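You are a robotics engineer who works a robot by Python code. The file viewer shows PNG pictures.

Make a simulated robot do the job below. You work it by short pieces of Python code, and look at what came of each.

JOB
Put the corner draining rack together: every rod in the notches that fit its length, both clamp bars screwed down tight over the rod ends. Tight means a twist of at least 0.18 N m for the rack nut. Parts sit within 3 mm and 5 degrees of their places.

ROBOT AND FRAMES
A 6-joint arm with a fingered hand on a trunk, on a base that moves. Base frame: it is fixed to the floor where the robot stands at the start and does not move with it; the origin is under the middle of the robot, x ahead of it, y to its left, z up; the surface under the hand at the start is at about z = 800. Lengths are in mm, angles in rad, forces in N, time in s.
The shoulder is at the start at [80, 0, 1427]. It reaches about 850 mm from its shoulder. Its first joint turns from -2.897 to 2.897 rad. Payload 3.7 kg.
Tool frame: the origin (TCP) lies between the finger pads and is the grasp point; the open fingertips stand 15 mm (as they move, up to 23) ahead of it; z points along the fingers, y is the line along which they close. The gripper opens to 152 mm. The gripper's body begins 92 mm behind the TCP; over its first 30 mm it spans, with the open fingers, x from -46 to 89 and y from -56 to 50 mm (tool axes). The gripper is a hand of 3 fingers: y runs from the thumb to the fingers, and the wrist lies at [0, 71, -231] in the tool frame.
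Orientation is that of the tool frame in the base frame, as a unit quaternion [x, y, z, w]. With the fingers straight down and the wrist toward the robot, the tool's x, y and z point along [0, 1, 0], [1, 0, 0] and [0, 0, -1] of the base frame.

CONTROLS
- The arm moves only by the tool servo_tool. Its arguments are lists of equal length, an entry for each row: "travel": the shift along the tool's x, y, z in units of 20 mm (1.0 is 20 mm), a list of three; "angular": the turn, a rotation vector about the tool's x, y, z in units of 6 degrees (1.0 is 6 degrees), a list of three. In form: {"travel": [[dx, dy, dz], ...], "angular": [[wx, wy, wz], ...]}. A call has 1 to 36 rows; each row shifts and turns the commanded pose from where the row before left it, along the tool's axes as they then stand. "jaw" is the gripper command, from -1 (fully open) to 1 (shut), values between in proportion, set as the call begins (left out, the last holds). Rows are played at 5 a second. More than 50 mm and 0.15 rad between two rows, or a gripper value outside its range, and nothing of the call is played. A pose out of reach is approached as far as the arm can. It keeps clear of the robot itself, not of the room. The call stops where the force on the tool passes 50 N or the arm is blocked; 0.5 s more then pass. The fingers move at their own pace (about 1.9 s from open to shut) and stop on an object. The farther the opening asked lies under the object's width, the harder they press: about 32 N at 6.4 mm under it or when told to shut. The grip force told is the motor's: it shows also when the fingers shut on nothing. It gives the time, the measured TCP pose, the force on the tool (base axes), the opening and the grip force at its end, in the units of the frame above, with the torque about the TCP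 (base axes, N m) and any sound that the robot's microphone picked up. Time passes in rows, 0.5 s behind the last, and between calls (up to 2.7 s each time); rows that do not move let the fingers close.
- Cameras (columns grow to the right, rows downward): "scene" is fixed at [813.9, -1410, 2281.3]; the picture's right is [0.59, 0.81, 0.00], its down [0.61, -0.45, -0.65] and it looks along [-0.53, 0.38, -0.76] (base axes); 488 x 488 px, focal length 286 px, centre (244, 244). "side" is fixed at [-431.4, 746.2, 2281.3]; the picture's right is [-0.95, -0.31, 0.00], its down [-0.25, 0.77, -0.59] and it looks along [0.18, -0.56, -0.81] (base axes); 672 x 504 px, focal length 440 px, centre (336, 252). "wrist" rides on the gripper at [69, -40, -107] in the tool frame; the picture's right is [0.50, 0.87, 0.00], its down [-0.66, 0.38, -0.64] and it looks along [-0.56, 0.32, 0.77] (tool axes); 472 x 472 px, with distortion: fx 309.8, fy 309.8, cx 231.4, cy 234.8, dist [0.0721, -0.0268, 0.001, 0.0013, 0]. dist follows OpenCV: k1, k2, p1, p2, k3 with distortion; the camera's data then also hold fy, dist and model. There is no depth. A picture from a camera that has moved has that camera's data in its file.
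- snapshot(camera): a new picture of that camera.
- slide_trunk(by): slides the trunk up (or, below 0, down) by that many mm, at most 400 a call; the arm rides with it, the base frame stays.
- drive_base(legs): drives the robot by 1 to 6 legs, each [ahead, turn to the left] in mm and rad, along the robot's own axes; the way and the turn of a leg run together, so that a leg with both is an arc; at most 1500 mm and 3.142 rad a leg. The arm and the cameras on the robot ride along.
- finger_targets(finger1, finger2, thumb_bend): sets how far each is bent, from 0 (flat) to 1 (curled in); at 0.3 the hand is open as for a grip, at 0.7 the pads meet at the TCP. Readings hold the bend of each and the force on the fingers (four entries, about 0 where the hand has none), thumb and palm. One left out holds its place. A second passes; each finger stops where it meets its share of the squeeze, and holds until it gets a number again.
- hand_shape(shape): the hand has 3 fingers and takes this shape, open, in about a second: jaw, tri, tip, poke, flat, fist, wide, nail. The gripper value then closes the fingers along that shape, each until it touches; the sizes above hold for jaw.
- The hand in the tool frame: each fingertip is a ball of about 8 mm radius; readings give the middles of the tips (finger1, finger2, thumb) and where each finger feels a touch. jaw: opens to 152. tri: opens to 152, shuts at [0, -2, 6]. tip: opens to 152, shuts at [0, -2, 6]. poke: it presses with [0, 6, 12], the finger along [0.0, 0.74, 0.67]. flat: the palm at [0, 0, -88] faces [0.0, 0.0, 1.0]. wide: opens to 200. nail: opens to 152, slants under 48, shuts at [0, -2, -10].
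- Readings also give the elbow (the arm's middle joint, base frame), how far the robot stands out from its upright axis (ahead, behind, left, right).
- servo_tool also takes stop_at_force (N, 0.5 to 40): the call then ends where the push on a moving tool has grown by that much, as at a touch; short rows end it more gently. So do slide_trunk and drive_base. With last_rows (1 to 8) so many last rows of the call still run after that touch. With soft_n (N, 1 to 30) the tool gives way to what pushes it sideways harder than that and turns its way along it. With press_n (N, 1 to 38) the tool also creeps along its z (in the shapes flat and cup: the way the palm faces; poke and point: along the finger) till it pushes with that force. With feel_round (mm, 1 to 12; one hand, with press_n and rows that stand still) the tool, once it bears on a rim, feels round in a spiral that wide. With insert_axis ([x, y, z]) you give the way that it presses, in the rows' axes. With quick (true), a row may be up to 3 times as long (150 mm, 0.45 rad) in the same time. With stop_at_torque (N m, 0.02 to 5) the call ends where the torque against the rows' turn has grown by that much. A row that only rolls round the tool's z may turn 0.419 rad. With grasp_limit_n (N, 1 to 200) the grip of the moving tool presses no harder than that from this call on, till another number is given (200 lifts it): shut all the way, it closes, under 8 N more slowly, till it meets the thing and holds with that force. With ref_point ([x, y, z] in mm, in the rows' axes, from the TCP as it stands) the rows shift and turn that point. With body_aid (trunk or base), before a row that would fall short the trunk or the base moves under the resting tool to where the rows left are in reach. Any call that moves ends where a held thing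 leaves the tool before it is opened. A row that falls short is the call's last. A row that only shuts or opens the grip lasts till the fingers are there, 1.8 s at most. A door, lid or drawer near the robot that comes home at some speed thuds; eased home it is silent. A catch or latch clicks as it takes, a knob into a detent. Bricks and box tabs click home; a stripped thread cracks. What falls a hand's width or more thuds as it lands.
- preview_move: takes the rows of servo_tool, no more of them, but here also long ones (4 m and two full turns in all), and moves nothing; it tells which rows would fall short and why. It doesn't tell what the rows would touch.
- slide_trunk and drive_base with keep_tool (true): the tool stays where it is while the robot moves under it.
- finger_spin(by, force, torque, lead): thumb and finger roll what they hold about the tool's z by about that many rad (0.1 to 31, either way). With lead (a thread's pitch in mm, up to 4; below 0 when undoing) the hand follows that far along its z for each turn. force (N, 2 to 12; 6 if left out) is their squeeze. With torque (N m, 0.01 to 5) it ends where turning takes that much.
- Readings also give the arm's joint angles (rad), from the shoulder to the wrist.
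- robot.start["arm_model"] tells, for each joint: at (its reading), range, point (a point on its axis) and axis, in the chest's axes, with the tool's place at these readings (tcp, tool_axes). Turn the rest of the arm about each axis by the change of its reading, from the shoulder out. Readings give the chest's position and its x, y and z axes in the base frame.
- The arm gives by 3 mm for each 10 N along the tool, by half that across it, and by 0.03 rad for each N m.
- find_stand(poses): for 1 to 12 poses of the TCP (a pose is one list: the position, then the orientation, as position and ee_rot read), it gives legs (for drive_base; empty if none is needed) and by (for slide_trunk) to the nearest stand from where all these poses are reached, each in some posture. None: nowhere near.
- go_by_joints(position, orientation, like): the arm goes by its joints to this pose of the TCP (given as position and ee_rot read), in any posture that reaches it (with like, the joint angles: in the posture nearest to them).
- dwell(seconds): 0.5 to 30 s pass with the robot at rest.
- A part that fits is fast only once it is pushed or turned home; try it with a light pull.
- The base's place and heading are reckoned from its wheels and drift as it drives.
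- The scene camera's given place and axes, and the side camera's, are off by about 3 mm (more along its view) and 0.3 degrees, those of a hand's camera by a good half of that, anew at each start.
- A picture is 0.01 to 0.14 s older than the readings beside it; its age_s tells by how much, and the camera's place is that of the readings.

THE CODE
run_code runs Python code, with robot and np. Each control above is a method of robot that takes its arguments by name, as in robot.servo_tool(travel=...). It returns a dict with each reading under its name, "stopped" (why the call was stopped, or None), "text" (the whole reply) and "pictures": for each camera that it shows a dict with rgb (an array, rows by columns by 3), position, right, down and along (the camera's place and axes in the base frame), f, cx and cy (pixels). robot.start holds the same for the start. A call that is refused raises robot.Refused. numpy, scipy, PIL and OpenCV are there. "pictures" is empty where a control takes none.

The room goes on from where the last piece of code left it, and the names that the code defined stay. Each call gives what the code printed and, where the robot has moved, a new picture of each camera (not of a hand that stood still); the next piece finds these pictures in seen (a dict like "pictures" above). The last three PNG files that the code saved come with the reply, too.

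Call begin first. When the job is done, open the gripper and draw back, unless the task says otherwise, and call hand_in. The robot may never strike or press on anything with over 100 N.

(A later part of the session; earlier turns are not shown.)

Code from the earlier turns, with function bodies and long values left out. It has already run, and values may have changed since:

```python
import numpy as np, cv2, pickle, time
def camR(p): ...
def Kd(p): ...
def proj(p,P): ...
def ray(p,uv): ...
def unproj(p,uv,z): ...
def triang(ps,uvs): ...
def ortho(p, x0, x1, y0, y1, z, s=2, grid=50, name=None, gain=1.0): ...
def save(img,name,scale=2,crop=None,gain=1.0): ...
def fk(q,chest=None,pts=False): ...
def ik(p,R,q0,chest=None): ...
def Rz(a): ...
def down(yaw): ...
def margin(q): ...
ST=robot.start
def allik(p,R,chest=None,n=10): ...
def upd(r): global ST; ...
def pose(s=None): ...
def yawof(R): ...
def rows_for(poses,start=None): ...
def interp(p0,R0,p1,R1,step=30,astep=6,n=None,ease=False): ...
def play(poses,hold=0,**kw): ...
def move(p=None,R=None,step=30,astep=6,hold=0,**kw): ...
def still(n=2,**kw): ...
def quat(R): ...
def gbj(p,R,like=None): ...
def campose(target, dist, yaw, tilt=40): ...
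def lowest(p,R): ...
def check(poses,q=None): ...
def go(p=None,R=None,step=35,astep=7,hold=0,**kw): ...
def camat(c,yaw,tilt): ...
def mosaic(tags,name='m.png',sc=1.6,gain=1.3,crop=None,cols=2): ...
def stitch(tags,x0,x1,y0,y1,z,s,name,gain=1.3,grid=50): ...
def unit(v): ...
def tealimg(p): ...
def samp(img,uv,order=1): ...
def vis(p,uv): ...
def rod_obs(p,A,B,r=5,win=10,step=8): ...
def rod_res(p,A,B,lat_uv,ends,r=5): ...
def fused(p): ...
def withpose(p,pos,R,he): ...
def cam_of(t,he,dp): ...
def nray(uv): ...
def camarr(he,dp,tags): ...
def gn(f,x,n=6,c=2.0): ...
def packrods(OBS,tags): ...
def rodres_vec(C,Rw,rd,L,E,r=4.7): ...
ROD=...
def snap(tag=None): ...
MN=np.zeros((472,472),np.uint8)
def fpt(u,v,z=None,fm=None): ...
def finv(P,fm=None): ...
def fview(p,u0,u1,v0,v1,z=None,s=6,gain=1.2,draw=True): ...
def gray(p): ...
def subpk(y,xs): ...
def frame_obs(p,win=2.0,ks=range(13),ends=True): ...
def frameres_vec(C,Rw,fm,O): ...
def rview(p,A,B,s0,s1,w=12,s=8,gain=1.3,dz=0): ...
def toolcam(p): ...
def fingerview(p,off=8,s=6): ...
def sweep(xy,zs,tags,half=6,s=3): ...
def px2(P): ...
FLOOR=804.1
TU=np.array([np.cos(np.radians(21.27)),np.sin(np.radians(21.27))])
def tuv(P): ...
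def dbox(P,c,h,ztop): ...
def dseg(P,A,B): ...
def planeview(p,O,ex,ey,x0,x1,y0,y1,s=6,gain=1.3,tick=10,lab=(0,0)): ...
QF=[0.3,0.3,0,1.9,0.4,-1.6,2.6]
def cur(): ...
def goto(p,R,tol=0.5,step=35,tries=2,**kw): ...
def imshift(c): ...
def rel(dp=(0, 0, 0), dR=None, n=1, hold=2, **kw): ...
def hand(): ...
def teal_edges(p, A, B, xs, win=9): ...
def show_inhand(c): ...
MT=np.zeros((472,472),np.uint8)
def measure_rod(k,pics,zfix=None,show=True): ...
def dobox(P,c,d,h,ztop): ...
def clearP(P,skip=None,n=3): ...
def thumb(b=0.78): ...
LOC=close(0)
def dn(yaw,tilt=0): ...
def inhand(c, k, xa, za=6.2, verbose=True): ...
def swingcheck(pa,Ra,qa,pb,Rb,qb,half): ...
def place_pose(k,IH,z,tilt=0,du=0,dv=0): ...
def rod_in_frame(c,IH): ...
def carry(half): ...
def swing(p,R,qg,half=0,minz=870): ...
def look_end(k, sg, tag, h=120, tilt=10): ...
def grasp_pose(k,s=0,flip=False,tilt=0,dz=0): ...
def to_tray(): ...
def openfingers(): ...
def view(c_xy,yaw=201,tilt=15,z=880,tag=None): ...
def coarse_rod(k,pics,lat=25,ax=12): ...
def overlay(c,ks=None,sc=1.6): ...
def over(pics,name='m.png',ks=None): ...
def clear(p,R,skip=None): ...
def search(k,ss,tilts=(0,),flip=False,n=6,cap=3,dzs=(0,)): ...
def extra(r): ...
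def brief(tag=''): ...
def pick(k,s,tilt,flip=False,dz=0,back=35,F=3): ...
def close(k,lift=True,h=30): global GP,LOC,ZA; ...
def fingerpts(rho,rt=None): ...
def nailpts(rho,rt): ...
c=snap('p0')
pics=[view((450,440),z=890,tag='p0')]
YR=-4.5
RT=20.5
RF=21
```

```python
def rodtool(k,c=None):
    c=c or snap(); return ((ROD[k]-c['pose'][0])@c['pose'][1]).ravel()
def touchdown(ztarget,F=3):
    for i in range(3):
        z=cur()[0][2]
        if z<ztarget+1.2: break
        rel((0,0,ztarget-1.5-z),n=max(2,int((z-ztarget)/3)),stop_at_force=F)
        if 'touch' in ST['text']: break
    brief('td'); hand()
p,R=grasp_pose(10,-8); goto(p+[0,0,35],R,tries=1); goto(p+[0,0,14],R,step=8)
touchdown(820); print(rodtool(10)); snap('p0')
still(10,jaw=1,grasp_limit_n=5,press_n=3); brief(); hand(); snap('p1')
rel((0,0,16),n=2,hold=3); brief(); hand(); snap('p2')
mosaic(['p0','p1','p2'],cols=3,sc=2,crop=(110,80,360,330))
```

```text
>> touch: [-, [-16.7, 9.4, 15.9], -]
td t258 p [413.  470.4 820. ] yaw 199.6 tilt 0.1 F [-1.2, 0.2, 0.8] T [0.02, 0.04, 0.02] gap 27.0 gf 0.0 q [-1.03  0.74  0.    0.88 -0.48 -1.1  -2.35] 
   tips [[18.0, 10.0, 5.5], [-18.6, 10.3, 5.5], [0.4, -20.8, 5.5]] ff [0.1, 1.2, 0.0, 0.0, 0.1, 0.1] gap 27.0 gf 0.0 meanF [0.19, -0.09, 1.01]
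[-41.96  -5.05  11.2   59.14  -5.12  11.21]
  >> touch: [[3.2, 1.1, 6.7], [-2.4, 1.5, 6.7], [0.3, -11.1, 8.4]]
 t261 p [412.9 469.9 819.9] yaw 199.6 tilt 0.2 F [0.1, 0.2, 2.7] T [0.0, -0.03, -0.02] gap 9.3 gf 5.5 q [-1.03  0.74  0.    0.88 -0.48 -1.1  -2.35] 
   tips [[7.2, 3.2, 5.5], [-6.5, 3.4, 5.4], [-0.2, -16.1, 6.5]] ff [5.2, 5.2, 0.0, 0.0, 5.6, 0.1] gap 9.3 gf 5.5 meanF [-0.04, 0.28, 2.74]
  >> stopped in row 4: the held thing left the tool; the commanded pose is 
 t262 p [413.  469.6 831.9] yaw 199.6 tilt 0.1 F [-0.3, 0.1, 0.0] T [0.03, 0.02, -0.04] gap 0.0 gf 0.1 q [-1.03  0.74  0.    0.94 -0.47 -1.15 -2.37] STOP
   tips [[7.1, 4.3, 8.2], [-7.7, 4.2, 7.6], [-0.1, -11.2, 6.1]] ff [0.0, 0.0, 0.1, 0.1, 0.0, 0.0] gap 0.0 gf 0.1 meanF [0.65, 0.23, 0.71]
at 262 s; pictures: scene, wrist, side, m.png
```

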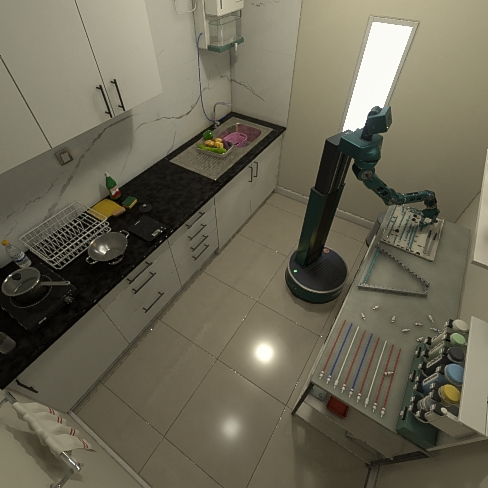

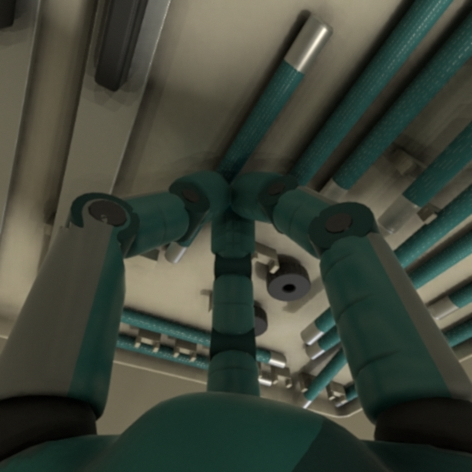

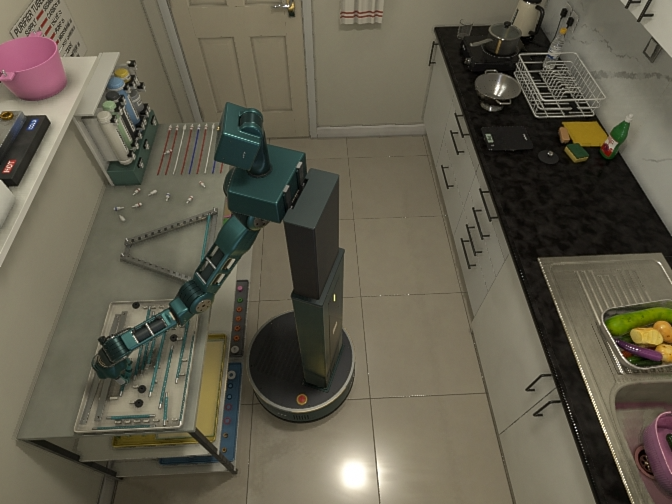

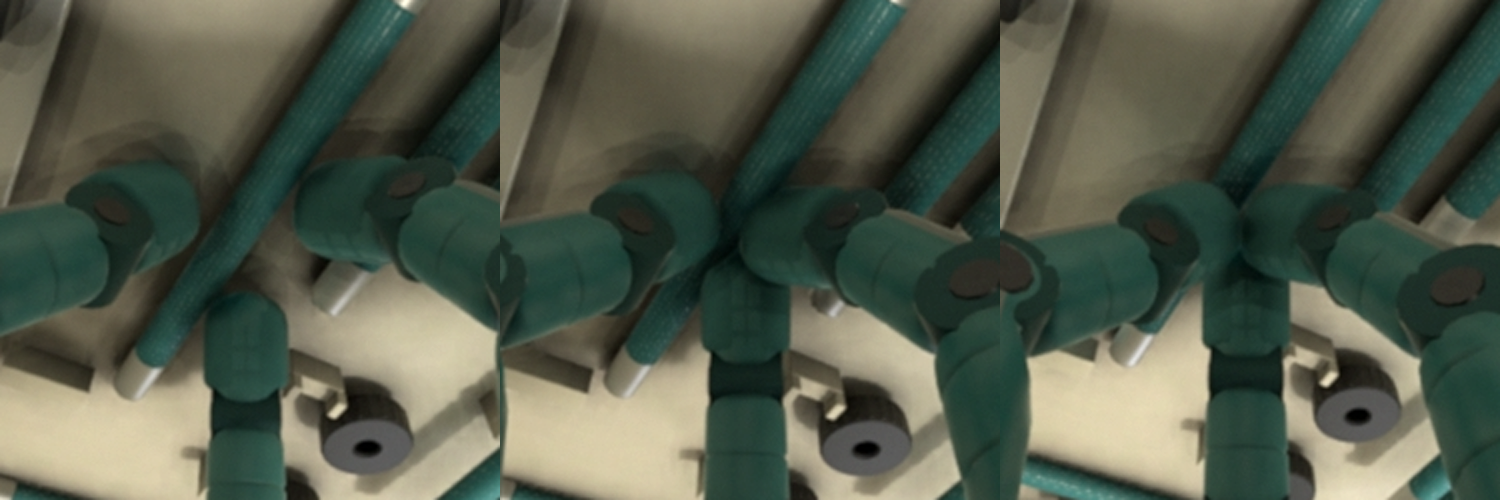

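```python
still(6,jaw=0.66); rel((0,0,55),n=3)
r=upd(robot.hand_shape(shape='nail')); still(12,jaw=0.66); hand()
c=view((450,440),z=875,tag='p0'); c['mask']=MN; pics=[c]
coarse_rod(10,pics,8,8); measure_rod(10,pics)
def nfingerpts(rho,rt=None):
    pts=[]; rt=rho if rt is None else rt
    for az,r_ in ((30,rho),(150,rho),(270,rt)):
        e=np.array([np.cos(np.radians(az)),np.sin(np.radians(az)),0])
        for a,b in (((0,-9.5),(21,-14)),((21,-14),(42,-42))):
            for s in np.linspace(0,1,9): pts.append(e*(r_+a[0]+(b[0]-a[0])*s)+[0,0,a[1]+(b[1]-a[1])*s])
    return np.array(pts)
def ngrasp(k,s,flip=False,rho=21,dyaw=0):
    A,B=ROD[k]; x=unit((B-A)*[1,1,0])*(-1 if flip else 1); z=np.array([0,0,-1.]); R=np.c_[x,np.cross(z,x),z]
    c=(A+B)/2+x*s; p=c-R@np.array([0,-rho/4,0]); p[2]=FLOOR-1.0; return p,R
for s in range(-55,0,5):
    p,R=ngrasp(10,s); print(s,clearP(nfingerpts(21)@R.T+p,10))
```

```text
tips [[17.7, 11.0, -9.9], [-17.6, 11.3, -10.5], [0.1, -21.1, -10.1]] ff [0.0, 0.0, 0.1, 0.0, 0.0, 0.1] gap 25.5 gf 0.1 meanF [0.06, -0.1, -0.07]
coarse 10 (np.float64(11.514430964363532), 3, 2, -2)
rod 10 moved [ 0.09 -1.03 -0.    0.72 -0.8  -0.  ] uv [564.07 331.37 560.91 230.32] n [(9, [0])] rms 0.01
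-55 [(-4.1, 'bar0'), (0.2, 'rod3'), (3.4, 'cr7')]
-50 [(-4.0, 'bar0'), (-1.8, 'rod3'), (3.1, 'cr7')]
-45 [(-3.9, 'bar0'), (-2.0, 'rod3'), (3.1, 'cr7')]
-40 [(-3.9, 'bar0'), (-2.2, 'rod3'), (4.1, 'cr7')]
-35 [(-3.8, 'bar0'), (-2.3, 'rod3'), (6.5, 'cr7')]
-30 [(-3.7, 'bar0'), (-2.4, 'rod3'), (9.7, 'cr7')]
-25 [(-3.6, 'bar0'), (-2.5, 'rod3'), (12.2, 'cr8')]
-20 [(-3.5, 'bar0'), (-2.6, 'rod3'), (9.7, 'cr8')]
-15 [(-3.4, 'bar0'), (-2.7, 'rod3'), (7.1, 'cr8')]
-10 [(-3.3, 'bar0'), (-2.8, 'rod3'), (4.7, 'cr8')]
-5 [(-3.2, 'bar0'), (-2.9, 'rod3'), (2.4, 'cr8')]
at 272 s; pictures: scene, wrist, side
```

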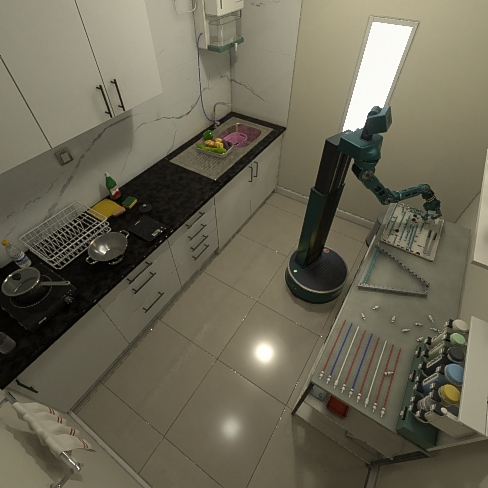

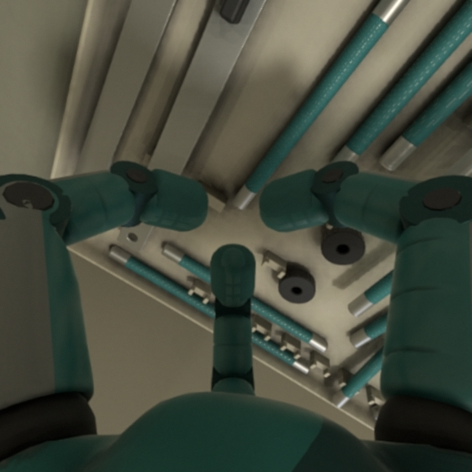

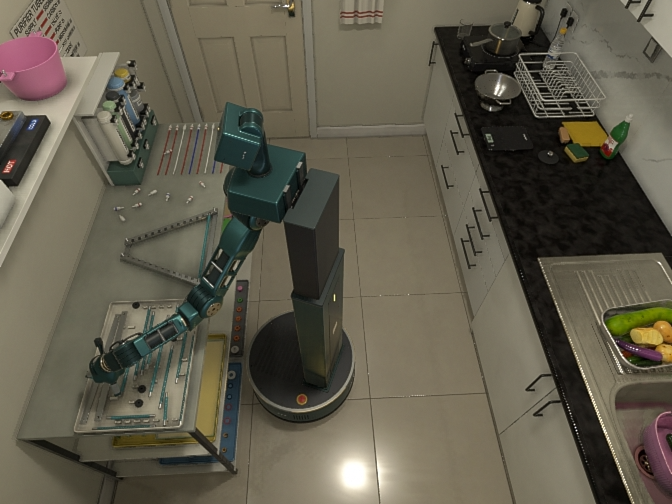

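```python
rel((0,0,25),n=2)
r=upd(robot.hand_shape(shape='tip')); still(10,jaw=0.66)
def setgrip(rf,margin_f=0.7,margin_t=2.0):
    global RF,RT,YR,RC_
    RF=rf; YR=rf/2-13.2-margin_f; RT=-YR+13.2+margin_t; RC_=20.6-rf/2
def bend_of(rho): return float(np.interp(rho,[8,14.2,18.6,22,25.4,84],[0.70,0.672,0.647,0.63,0.61,0.3]))
def openfingers():
    return upd(robot.finger_targets(finger1=bend_of(RF),finger2=bend_of(RF),thumb_bend=bend_of(RT)))
def clear(p,R,skip=None):
    P=np.vstack([fingerpts(RF,t) for t in (RT,(RT+RC_)/2,RC_)]); N=np.vstack([nailpts(RF,t) for t in (RT,(RT+RC_)/2,RC_)])
    a=clearP(P@R.T+p,skip,8); b=[(round(v+7.5,1),n) for v,n in clearP(N@R.T+p,skip,8)]
    d={}
    for v,n in a+b: d[n]=min(v,d.get(n,99))
    return sorted((v,n) for n,v in d.items())[:3]
setgrip(17.5); print(RF,RT,YR,RC_); openfingers(); hand()
search(8,range(-50,-25,2),(0,5,10,15),n=6,dzs=(0,-1))
```

```text
17.5 20.349999999999998 -5.1499999999999995 11.850000000000001
   tips [[16.3, 9.0, 5.6], [-15.6, 9.1, 6.3], [-0.6, -21.4, 6.4]] ff [0.0, 0.1, 0.0, 0.0, 0.0, 0.0] gap 20.1 gf 0.0 meanF [0.17, -0.23, -0.03]
8 (1.6, -38, 0, 0, [(0.5, 'rod5'), (1.6, 'cr13'), (1.7, 'cr14')])
8 (1.1, -38, 0, -1, [(-0.4, 'rod5'), (1.1, 'cr13'), (1.5, 'cr14')])
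8 (0.6, -36, 0, -1, [(-0.5, 'rod5'), (0.6, 'cr14'), (1.4, 'rod2')])
8 (1.0, -50, 0, 0, [(1.0, 'cr13'), (1.6, 'rod5'), (2.2, 'rod2')])
8 (0.8, -40, 0, 0, [(0.7, 'rod5'), (0.8, 'cr13'), (2.0, 'rod2')])
8 (0.9, -38, 5, 0, [(0.9, 'cr13'), (0.9, 'rod2'), (1.5, 'cr14')])
at 279 s; pictures: scene, wrist, side
```

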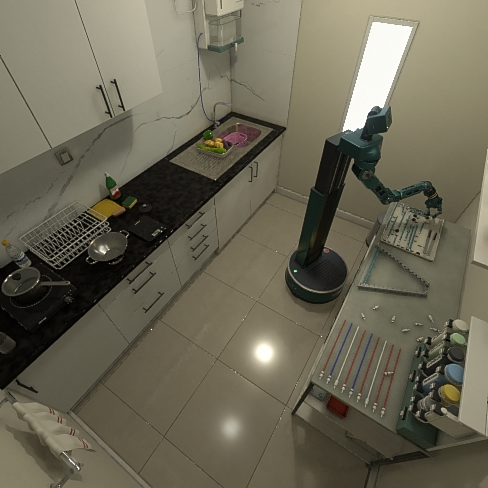

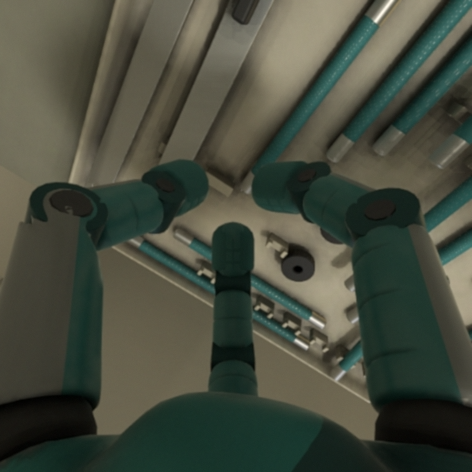

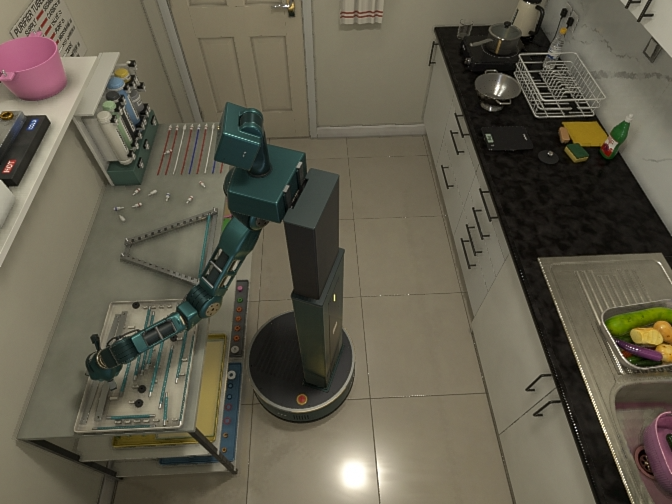

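```python
def pick(k,s,tilt,flip=False,dz=-0.5,back=35,F=3.5):
    p,R=grasp_pose(k,s,flip,tilt,dz); print(clear(p,R,k))
    goto(p+[0,0,back],R,tries=1)
    goto(p-R[:,2]*15,R,step=8,tries=2)
    for i in range(2):
        r=goto(p,R,step=4,tries=1,stop_at_force=F); c=snap('p0'); e=c['pose'][0]-p
        if e[2]<1.0 or 'touch' in r['text']: break
    brief('down'); print('err',e,'rod in tool',rodtool(k,c))
    return e[2]<1.5
def snug(k):
    # thumb in, then fingers onto the rod
    loc=rodtool(k).reshape(2,3); y=np.interp(0,loc[:,0],loc[:,1]); fy=(ST['fingertips'][0][1]+ST['fingertips'][1][1])/2
    thumb(bend_of(max(14.5,-y+12.5))); sh=fy-y-11.2; print('snug',sh)
    rel(-pose()[1][:,1]*np.clip(sh,0,4))
def close(k,lift=True,h=30,tb=0.76):
    global GP,ZA,LOC
    for i in range(3):
        thumb(tb)
        if ST['finger forces'][4]>6: break
    hand(); c=snap('p1'); GP=c['pose']
    LOC=(ROD[k]-GP[0])@GP[1]; ZA=np.interp(0,LOC[:,0],LOC[:,2]); print('expected in hand',LOC.ravel())
    inhand(c,k,LOC[0,0],ZA)
    if lift:
        rel((0,0,h),n=max(3,h//6),hold=3); hand(); return inhand(snap('p2'),k,LOC[0,0],ZA)
if pick(8,-38,2): snug(8); IH=close(8)
mosaic(['p0','p1','p2'],cols=3,sc=1.1)
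```

```text
[(0.6, 'rod5'), (1.1, 'cr13'), (1.3, 'rod2')]
down t285 p [374.1 372.4 825.6] yaw 200.9 tilt 6.4 F [-1.0, -0.9, 0.0] T [0.03, 0.0, -0.01] gap 19.1 gf 0.1 q [-0.95  0.32  0.    1.65 -0.32 -1.3  -2.54] 
err [ 0.61 -0.01 -0.56] rod in tool [-35.15  -4.62   4.89 110.57  -4.59   5.09]
snug 2.461803911470735
  >> touch: [[22.5, 5.3, 5.3], -, -]
  >> touch: [[19.9, 3.8, 5.0], [-17.8, 2.8, 6.7], [-0.5, -8.8, 5.6]]
  >> touch: [[19.7, 4.7, 4.8], [-18.2, 3.1, 5.9], [0.3, -6.4, 6.4]]
  >> touch: [[18.5, 4.3, 5.0], [-17.9, 4.0, 5.5], [-0.2, -7.3, 6.3]]
   tips [[16.3, 9.0, 5.6], [-15.8, 8.0, 6.3], [0.4, -12.7, 6.7]] ff [4.5, 3.8, 0.0, 0.0, 5.4, 0.0] gap 12.2 gf 6.9 meanF [-0.86, 0.64, 0.28]
expected in hand [-34.19  -2.71   5.15 111.53  -2.62   5.34]
inhand [-34.1   -2.83   5.57] [111.    -2.92   5.38] n 8 [0] res [ 0.06 -0.    0.17  0.47 -2.1  -0.11 -0.01]
  >> touch: [[17.1, 2.2, 6.3], [-19.9, 5.9, -1.6], [1.1, -5.2, 3.8]]
   tips [[16.9, 10.4, 5.8], [-15.8, 8.0, 6.3], [-0.1, -11.6, 5.7]] ff [2.1, 1.1, 0.1, 0.1, 3.0, 0.0] gap 11.8 gf 3.0 meanF [0.12, -0.18, -0.11]
inhand [-34.19   0.3    5.19] [110.91   0.3    5.19] n 0 [] res [0. 0. 0. 0. 0. 0.]
at 292 s; pictures: scene, wrist, side, m.png
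```

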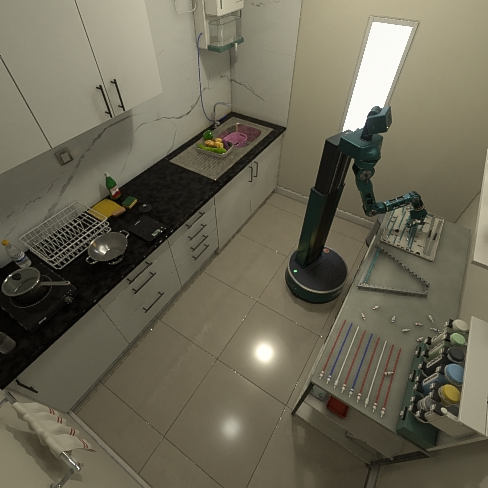

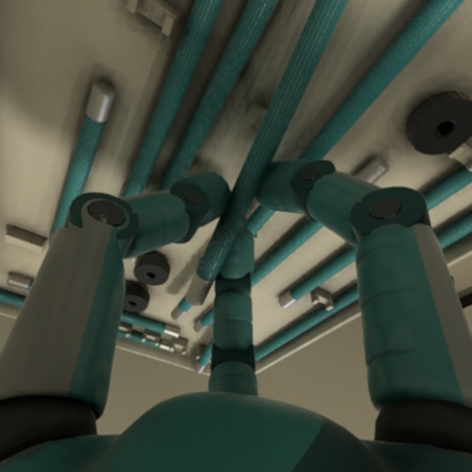

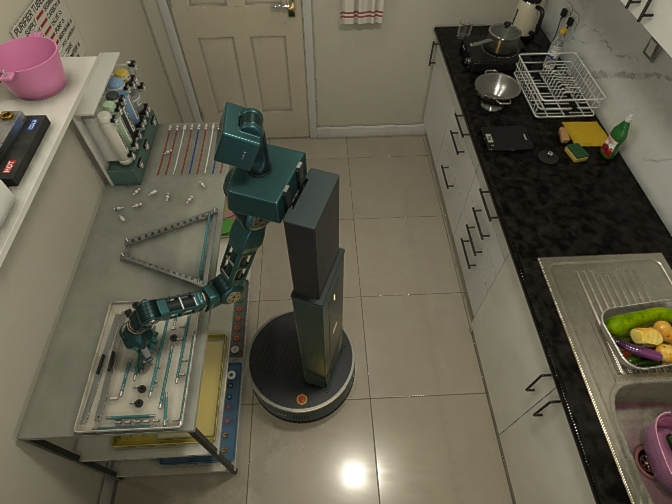

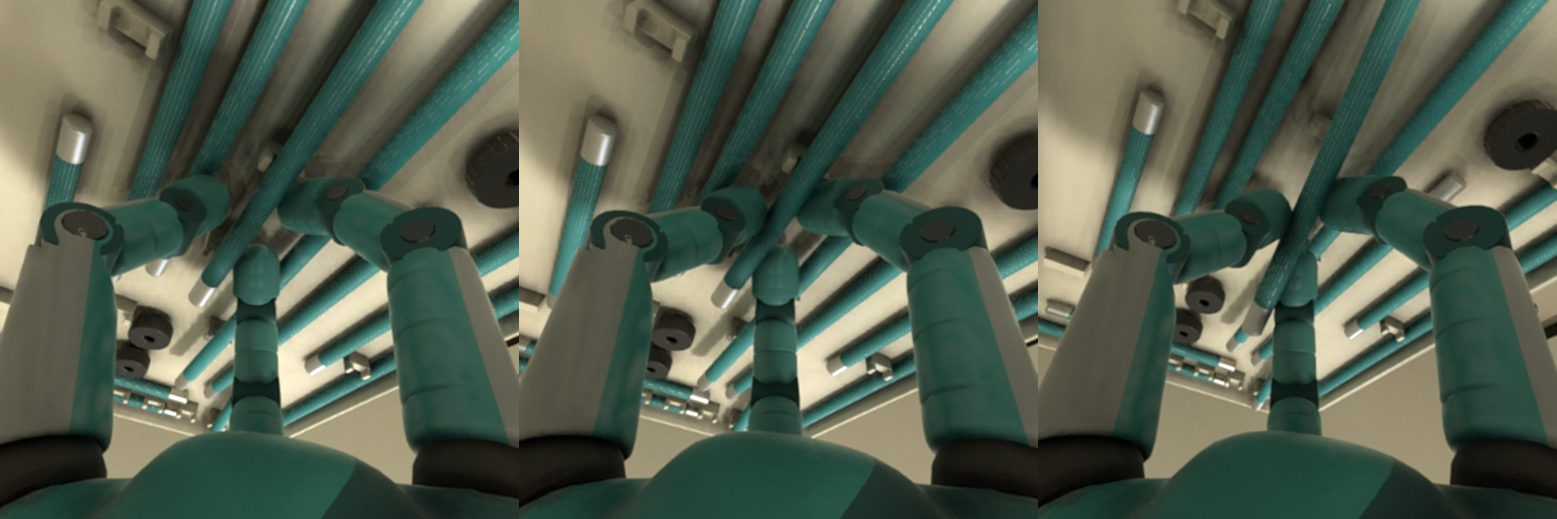

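```python
rel((0,0,-22),n=6,hold=2,stop_at_force=4); hand(); snap('p0')
rel((0,0,-7.5),n=4,hold=2,stop_at_force=4); hand(); brief(); snap('p1'); print(rodtool(8))
mosaic(['p0','p1'])
```

```text
>> touch: [[25.5, 8.6, -7.0], [-35.4, 12.3, -21.3], [1.3, 1.4, -11.7]]
   tips [[16.9, 10.4, 5.8], [-15.8, 8.0, 6.3], [-0.4, 1.0, -0.7]] ff [0.5, 0.4, 0.0, 0.1, 0.9, 0.0] gap 5.0 gf 1.3 meanF [0.12, 0.03, -0.33]
  >> touch: [-, -, [1.5, 5.0, -15.7]] | stopped in row 3: the held thing left the tool; the commanded pose is 
   tips [[16.9, 10.4, 5.8], [-15.8, 8.0, 6.3], [0.4, 7.9, -6.3]] ff [0.1, 0.1, 0.0, 0.0, 0.3, 0.0] gap 6.2 gf 0.3 meanF [0.12, 0.03, -0.33]
 t295 p [375.  374.2 832.6] yaw 200.9 tilt 6.4 F [-0.7, -0.1, 0.3] T [-0.01, -0.03, 0.0] gap 6.2 gf 0.3 q [-0.95  0.33  0.    1.65 -0.32 -1.31 -2.54] STOP
[-33.82  -2.36  11.19 111.9   -2.16  11.32]
at 295 s; pictures: scene, wrist, side, m.png
```

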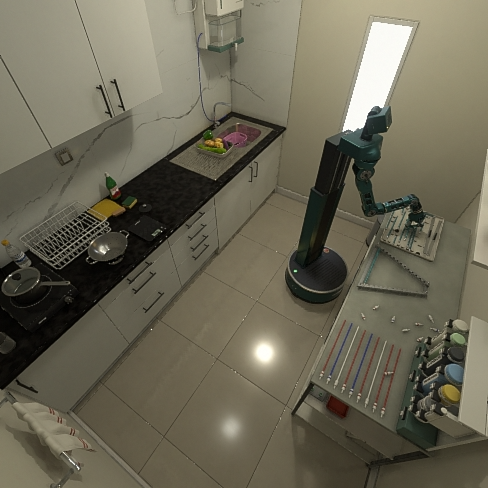

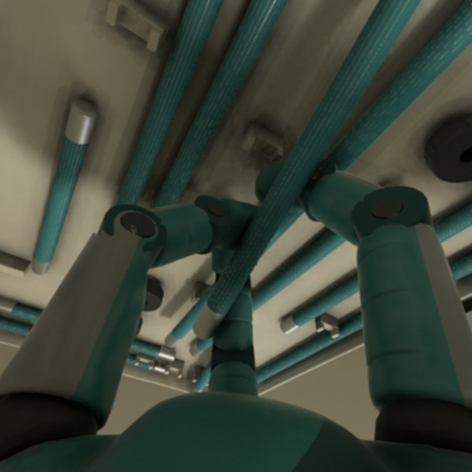

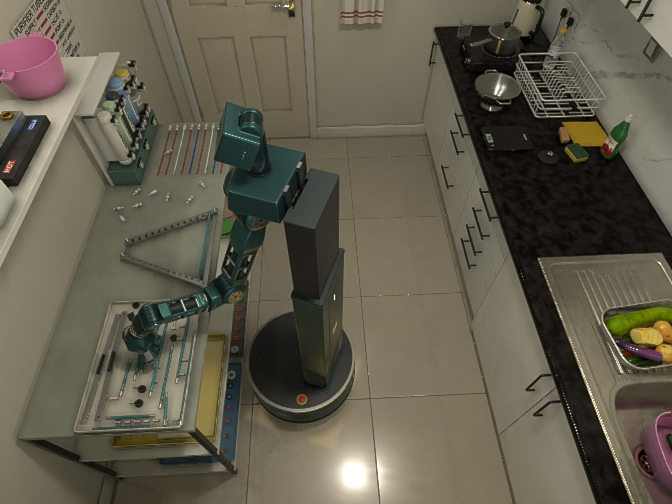

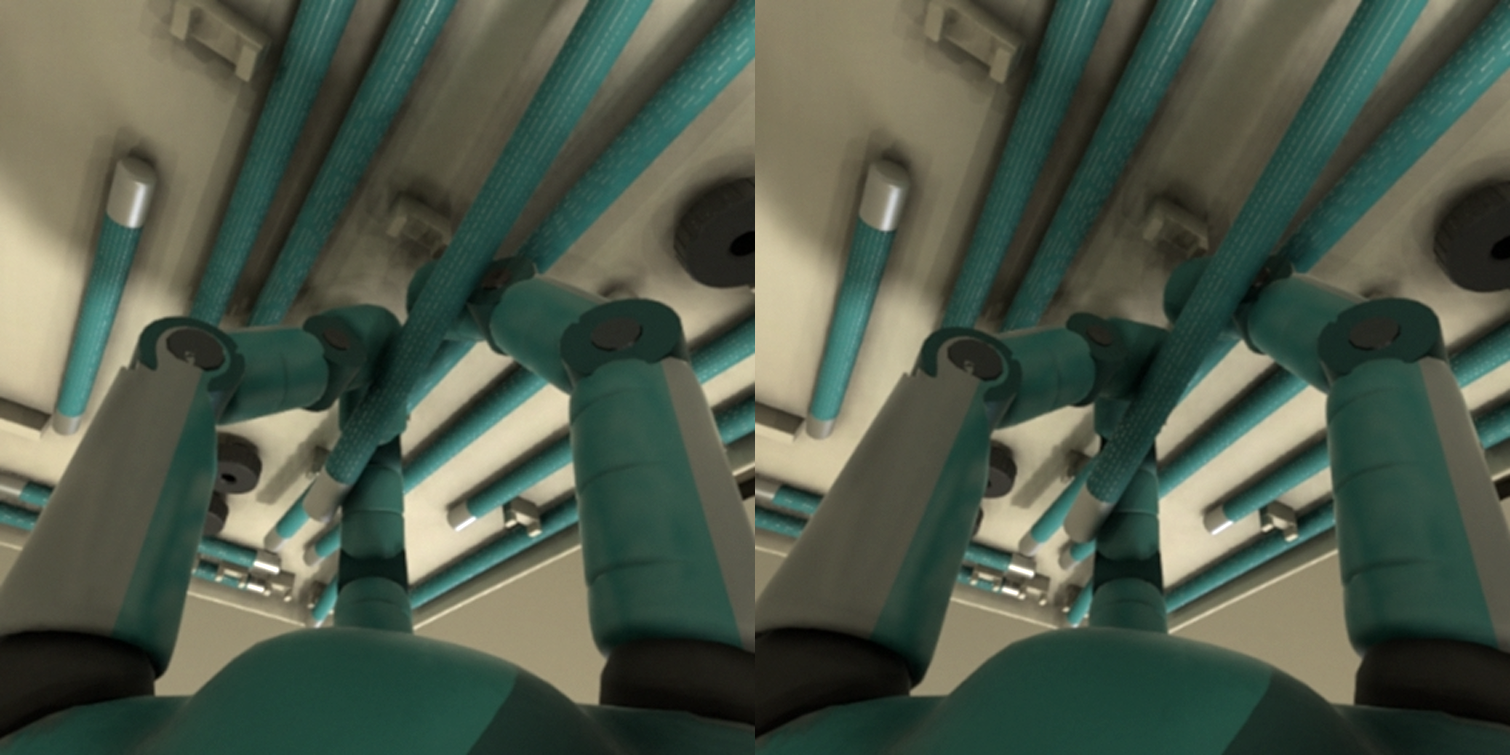

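```python
print(ST['bend'])
rel((0,0,-4),n=2,stop_at_force=4); hand()
ims=[]
for b in (0.76,0.73,0.705,0.685,0.665,0.645):
    thumb(b); hand(); snap('t%d'%len(ims)); ims.append('t%d'%len(ims))
mosaic(ims,cols=3,sc=1.1)
```

```text
[0.64, 0.65, 0.82]
  >> touch: [[25.0, 7.3, 8.1], [-20.6, 5.8, 13.2], -]
   tips [[16.6, 9.7, 6.0], [-16.3, 9.1, 5.4], [0.4, 7.9, -6.3]] ff [0.7, 0.4, 0.0, 0.0, 0.2, 0.0] gap 5.9 gf 0.4 meanF [-0.15, 0.27, 0.83]
  >> touch: [[24.3, 6.7, 8.4], [-20.8, 5.3, 13.1], [0.7, 3.8, -13.7]]
   tips [[16.6, 9.7, 6.0], [-16.3, 9.1, 5.4], [-0.2, 5.1, -5.0]] ff [0.9, 0.6, 0.0, 0.1, 0.6, 0.0] gap 5.8 gf 0.6 meanF [-0.23, 0.16, 0.61]
  >> touch: [[24.4, 7.5, 3.8], [-20.6, 6.3, 12.1], [0.6, 1.5, -13.3]]
   tips [[16.6, 9.7, 6.0], [-16.3, 9.1, 5.4], [-0.1, 3.4, -1.7]] ff [1.1, 0.6, 0.0, 0.0, 0.6, 0.0] gap 4.9 gf 1.8 meanF [-0.43, 0.23, 0.39]
  >> touch: [[23.9, 7.5, 5.4], [-20.6, 6.2, 13.4], -]
   tips [[16.6, 9.7, 6.0], [-16.3, 9.1, 5.4], [0.0, -4.9, 4.2]] ff [0.8, 0.5, 0.0, 0.0, 0.2, 0.0] gap 8.0 gf 0.5 meanF [-0.24, 0.27, 0.52]
  >> touch: [[23.0, 6.2, 7.2], [-20.3, 6.5, 12.1], -]
   tips [[16.6, 9.7, 6.0], [-16.3, 9.1, 5.4], [0.4, -11.6, 5.4]] ff [0.9, 0.5, 0.0, 0.0, 0.2, 0.0] gap 12.8 gf 0.7 meanF [-0.33, 0.17, 0.4]
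  >> touch: [[22.6, 5.8, 6.9], [-19.7, 4.5, 11.2], -]
   tips [[16.6, 9.7, 6.0], [-16.3, 9.1, 5.4], [-0.2, -14.5, 6.9]] ff [0.8, 0.5, 0.0, 0.0, 0.1, 0.1] gap 15.7 gf 0.7 meanF [-0.49, -0.06, 0.33]
  >> touch: [[23.4, 6.1, 8.0], -, -]
   tips [[16.6, 9.7, 6.0], [-16.3, 9.1, 5.4], [0.0, -20.8, 5.3]] ff [0.8, 0.4, 0.1, 0.0, 0.0, 0.0] gap 19.4 gf 0.9 meanF [-0.52, -0.11, 0.55]
at 302 s; pictures: scene, wrist, side, m.png
```

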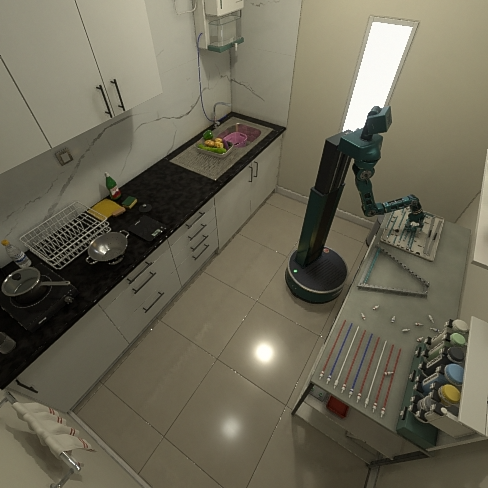

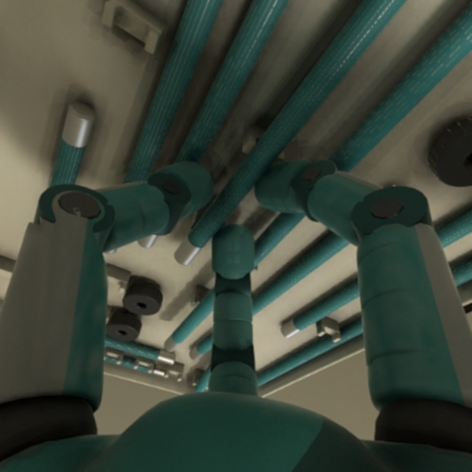

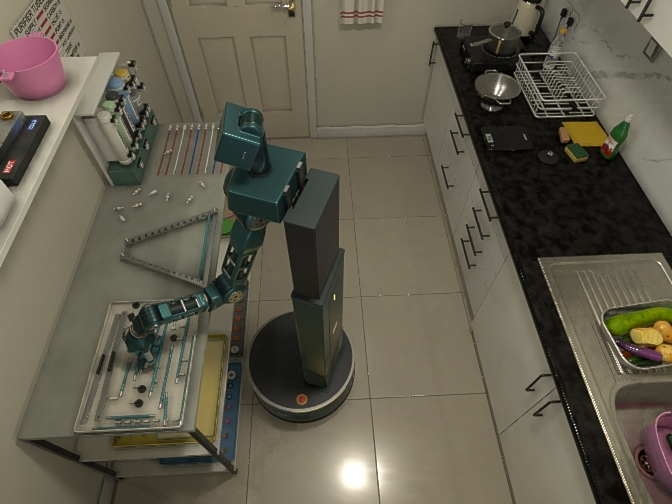

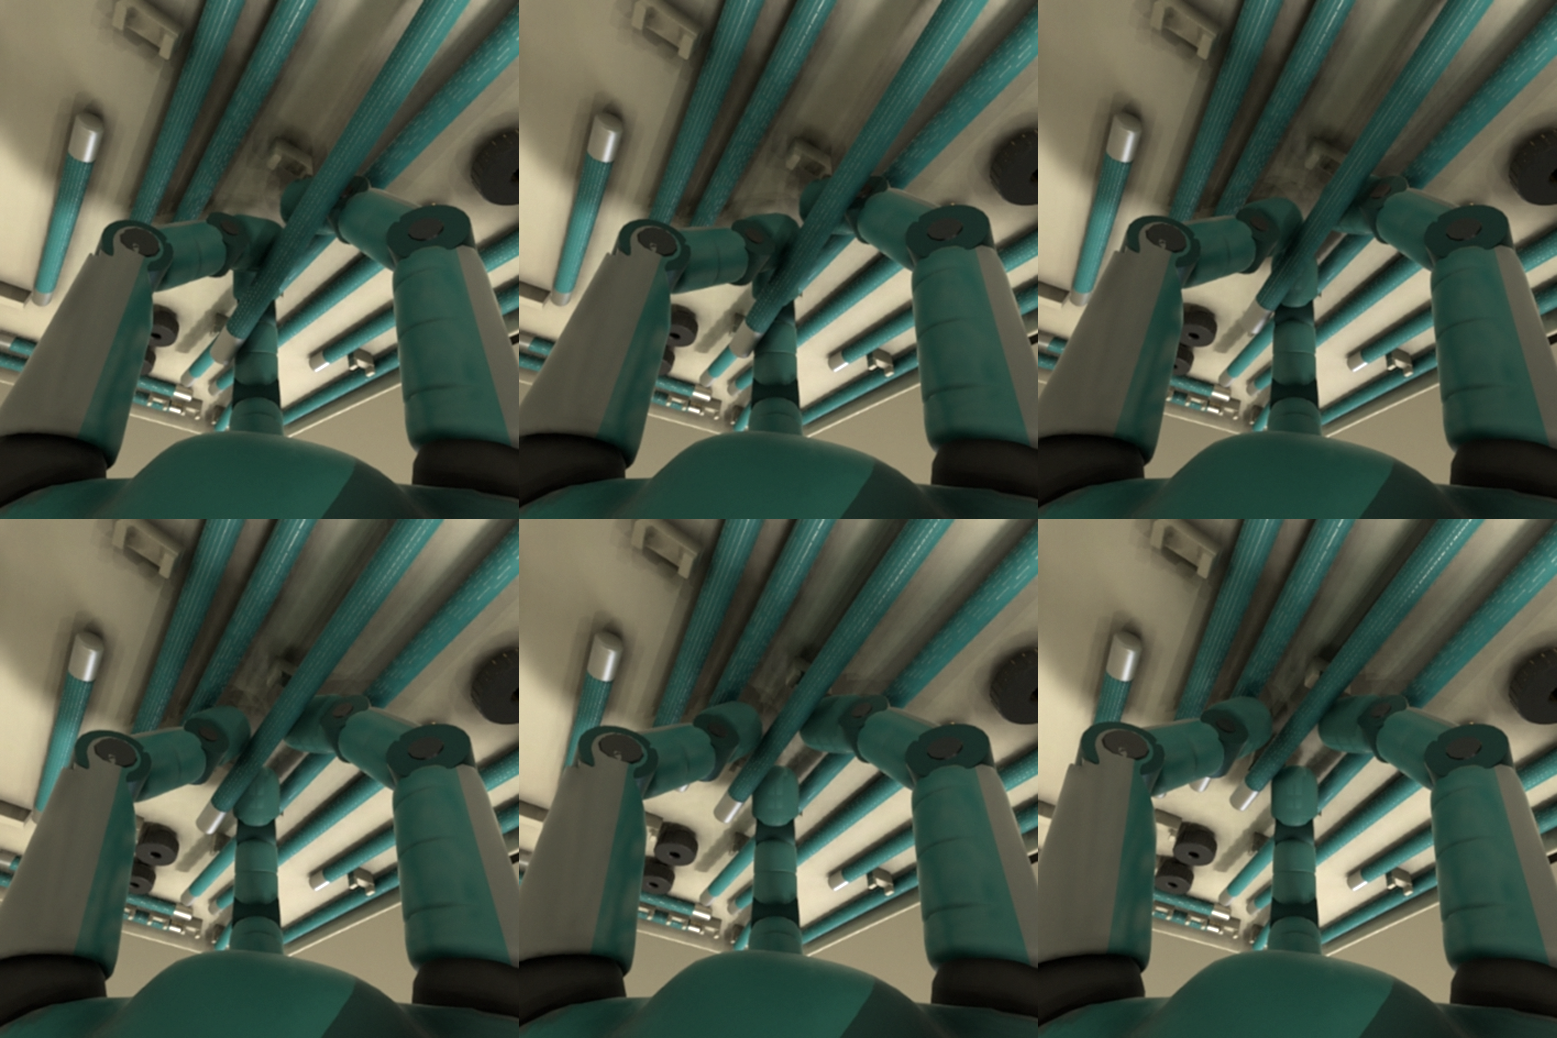

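```python
rel((0,0,45),n=6)
def to_frame():
    p,R=pose(); go([p[0],p[1],max(p[2],890)],R); go([470,340,950],dn(201,15)); swing([540,-40,950],dn(201,15),QF,0,860)
to_frame(); setgrip(22); openfingers()
ROD[0]=np.array([fpt(0.3,161,822.8),fpt(0.3,-160,822.8)])
p,R=grasp_pose(0,0,False,0,0); goto(p+[0,0,40],R,tries=1); c=snap(); c['mask']=MT
goto(p+[0,0,14],R,step=8); goto(p,R,step=4,tries=1,stop_at_force=3.5); brief(); print(rodtool(0))
snug(0); thumb(0.76); hand(); still(10); hand()
```

```text
t322 p [ 425.6 -111.8  827.8] yaw 201.2 tilt 0.1 F [-0.4, 0.6, 0.9] T [-0.04, -0.02, 0.0] gap 19.2 gf 0.7 q [ 0.46  0.09  0.    1.99  0.49 -1.56  2.44] 
[-160.86   -3.4     5.31  160.14   -4.19    5.2 ]
  >> touch: [[16.2, 11.2, 16.5], -, -]
snug 3.4976224224926113
  >> touch: [[18.9, 3.4, 6.3], [-18.4, 9.8, 11.1], -]
  >> touch: [[18.8, 4.3, 6.6], [-17.6, 6.8, 10.3], [0.0, -6.3, 6.6]]
   tips [[19.4, 11.0, 5.2], [-19.7, 10.5, 6.4], [0.7, -11.4, 6.2]] ff [2.2, 3.1, 0.1, 0.0, 2.2, 0.0] gap 15.1 gf 3.7 meanF [-2.42, -0.39, 1.89]
  >> touch: [[18.4, 4.2, 6.2], [-18.0, 7.5, 9.9], [0.3, -5.4, 6.2]]
   tips [[19.4, 11.0, 5.2], [-19.7, 10.5, 6.4], [0.7, -11.4, 6.2]] ff [2.1, 3.2, 0.0, 0.0, 2.2, 0.0] gap 15.2 gf 3.9 meanF [-2.21, -0.32, 1.33]
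at 327 s; pictures: scene, wrist, side
```

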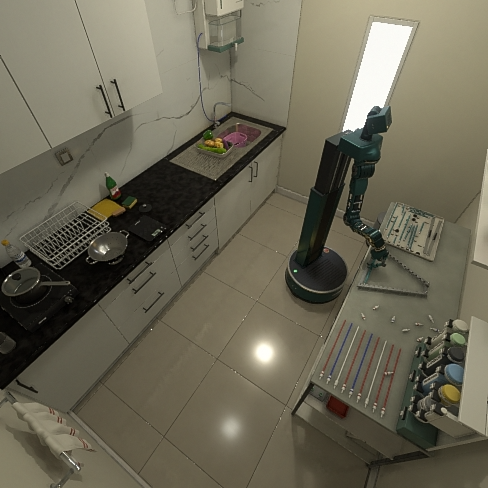

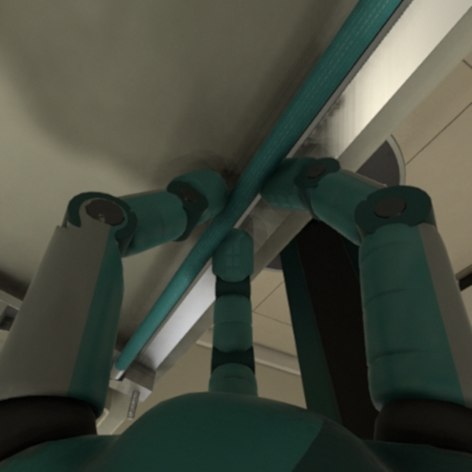

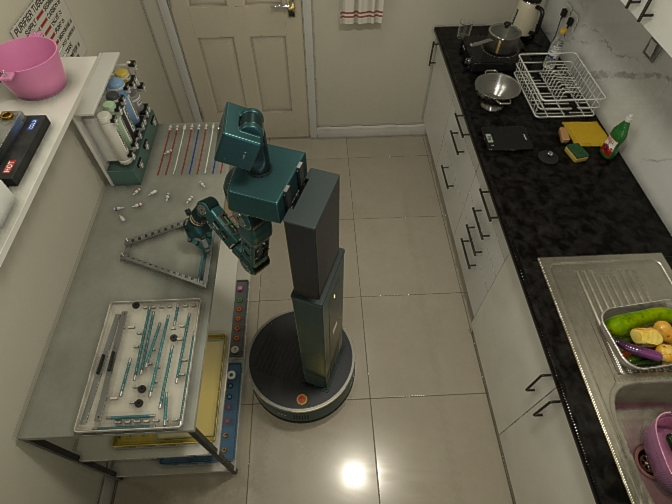

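```python
rel(np.r_[-TU*1.0,1.5],hold=8); hand()
def Fuv(): f=np.array(ST['mean force']); return np.r_[tuv(f),f[2]]
for i in range(6):
    r=upd(robot.servo_tool(travel=[[0.05,0,0]]+[[0,0,0]]*10,angular=[[0,0,0]]*11)); print(i,'F',Fuv(),'ff',ST['finger forces'],'v',finv(cur()[0]))
    if abs(Fuv()[1])>3: break
```

```text
>> touch: [[19.4, 4.6, 5.7], [-18.5, 3.9, 7.1], [0.3, -6.5, 7.3]]
   tips [[19.4, 11.0, 5.2], [-19.7, 10.5, 6.4], [0.5, -12.3, 6.9]] ff [1.7, 1.5, 0.1, 0.1, 2.1, 0.0] gap 15.2 gf 2.4 meanF [-1.05, -0.23, -1.08]
0 F [-1.11  0.21 -1.06] ff [1.7, 1.4, 0.0, 0.0, 2.1, 0.0] v [ -0.52   0.26 828.87]
1 F [-0.03  0.06 -0.49] ff [1.3, 1.2, 0.1, 0.1, 2.7, 0.0] v [ -0.39  -0.87 828.74]
2 F [ 0.19  1.54 -0.29] ff [1.5, 1.1, 0.0, 0.0, 2.8, 0.0] v [ -0.96  -2.25 828.47]
3 F [ 0.37  1.62 -0.29] ff [1.6, 1.0, 0.0, 0.0, 2.6, 0.1] v [ -0.96  -2.25 828.47]
4 F [-0.34  2.14 -0.32] ff [1.9, 1.2, 0.0, 0.1, 2.7, 0.0] v [ -0.23  -3.8  828.48]
5 F [-1.06  2.1  -0.17] ff [2.3, 1.2, 0.0, 0.0, 2.5, 0.0] v [  0.07  -3.84 828.38]
at 343 s; pictures: scene, wrist, side
```

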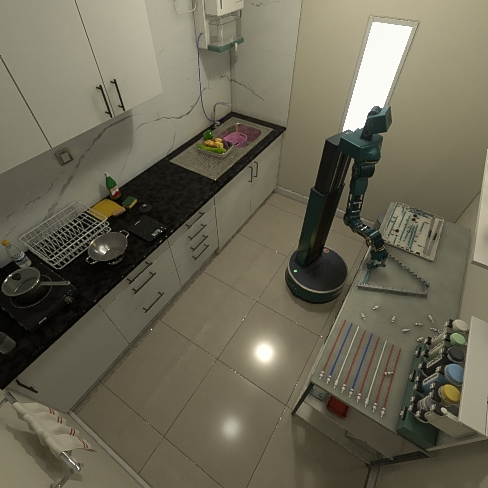

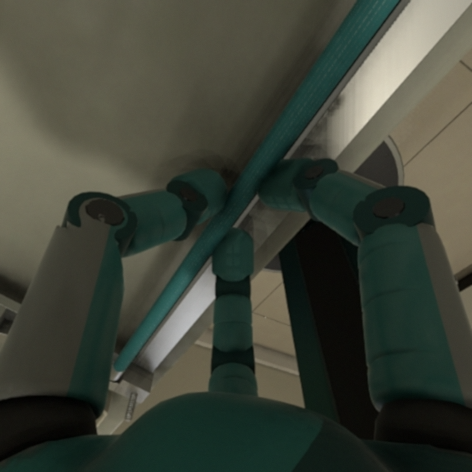

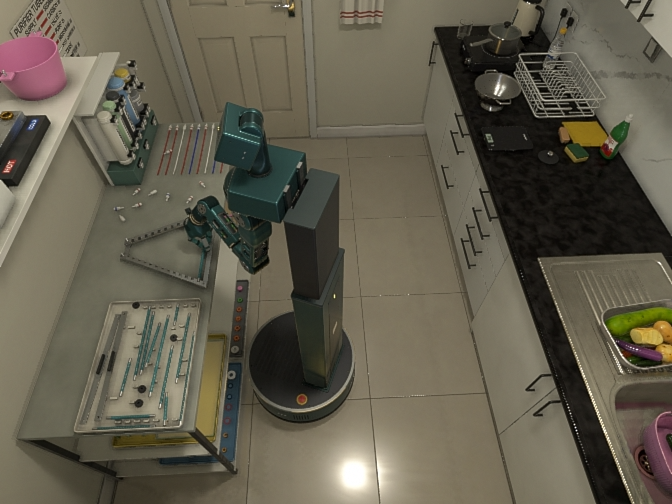

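```python
for d in (1.5,1.5,-4,-3,-2,-2,-2):
    r=upd(robot.servo_tool(travel=[[d/20,0,0]]+[[0,0,0]]*10,angular=[[0,0,0]]*11)); print(d,'F',Fuv(),'ff',ST['finger forces'],'v',finv(cur()[0]))
    if abs(Fuv()[1])>3.5: break
```

```text
1.5 F [-1.16  2.02  0.07] ff [2.2, 1.2, 0.0, 0.0, 2.5, 0.1] v [ -0.42  -6.38 829.26]
1.5 F [-0.95  2.3  -0.18] ff [2.2, 1.3, 0.0, 0.0, 2.5, 0.0] v [ -0.78  -7.05 829.36]
-4 F [-0.21 -0.09 -0.7 ] ff [1.5, 1.1, 0.0, 0.0, 2.7, 0.0] v [ -0.93  -4.85 829.51]
-3 F [-0.26 -2.4  -0.04] ff [1.3, 1.8, 0.0, 0.0, 2.8, 0.1] v [ -0.96  -2.   828.68]
-2 F [-1.22 -1.99  0.2 ] ff [1.4, 2.2, 0.0, 0.0, 2.4, 0.0] v [ -0.27   1.02 828.76]
-2 F [-0.56 -1.95  0.07] ff [1.3, 2.1, 0.0, 0.0, 2.7, 0.1] v [ -0.85   2.28 828.29]
-2 F [ 0.12 -2.1  -0.03] ff [1.0, 1.8, 0.0, 0.1, 3.0, 0.0] v [ -0.69   4.46 828.95]
at 359 s; pictures: scene, wrist, side
```

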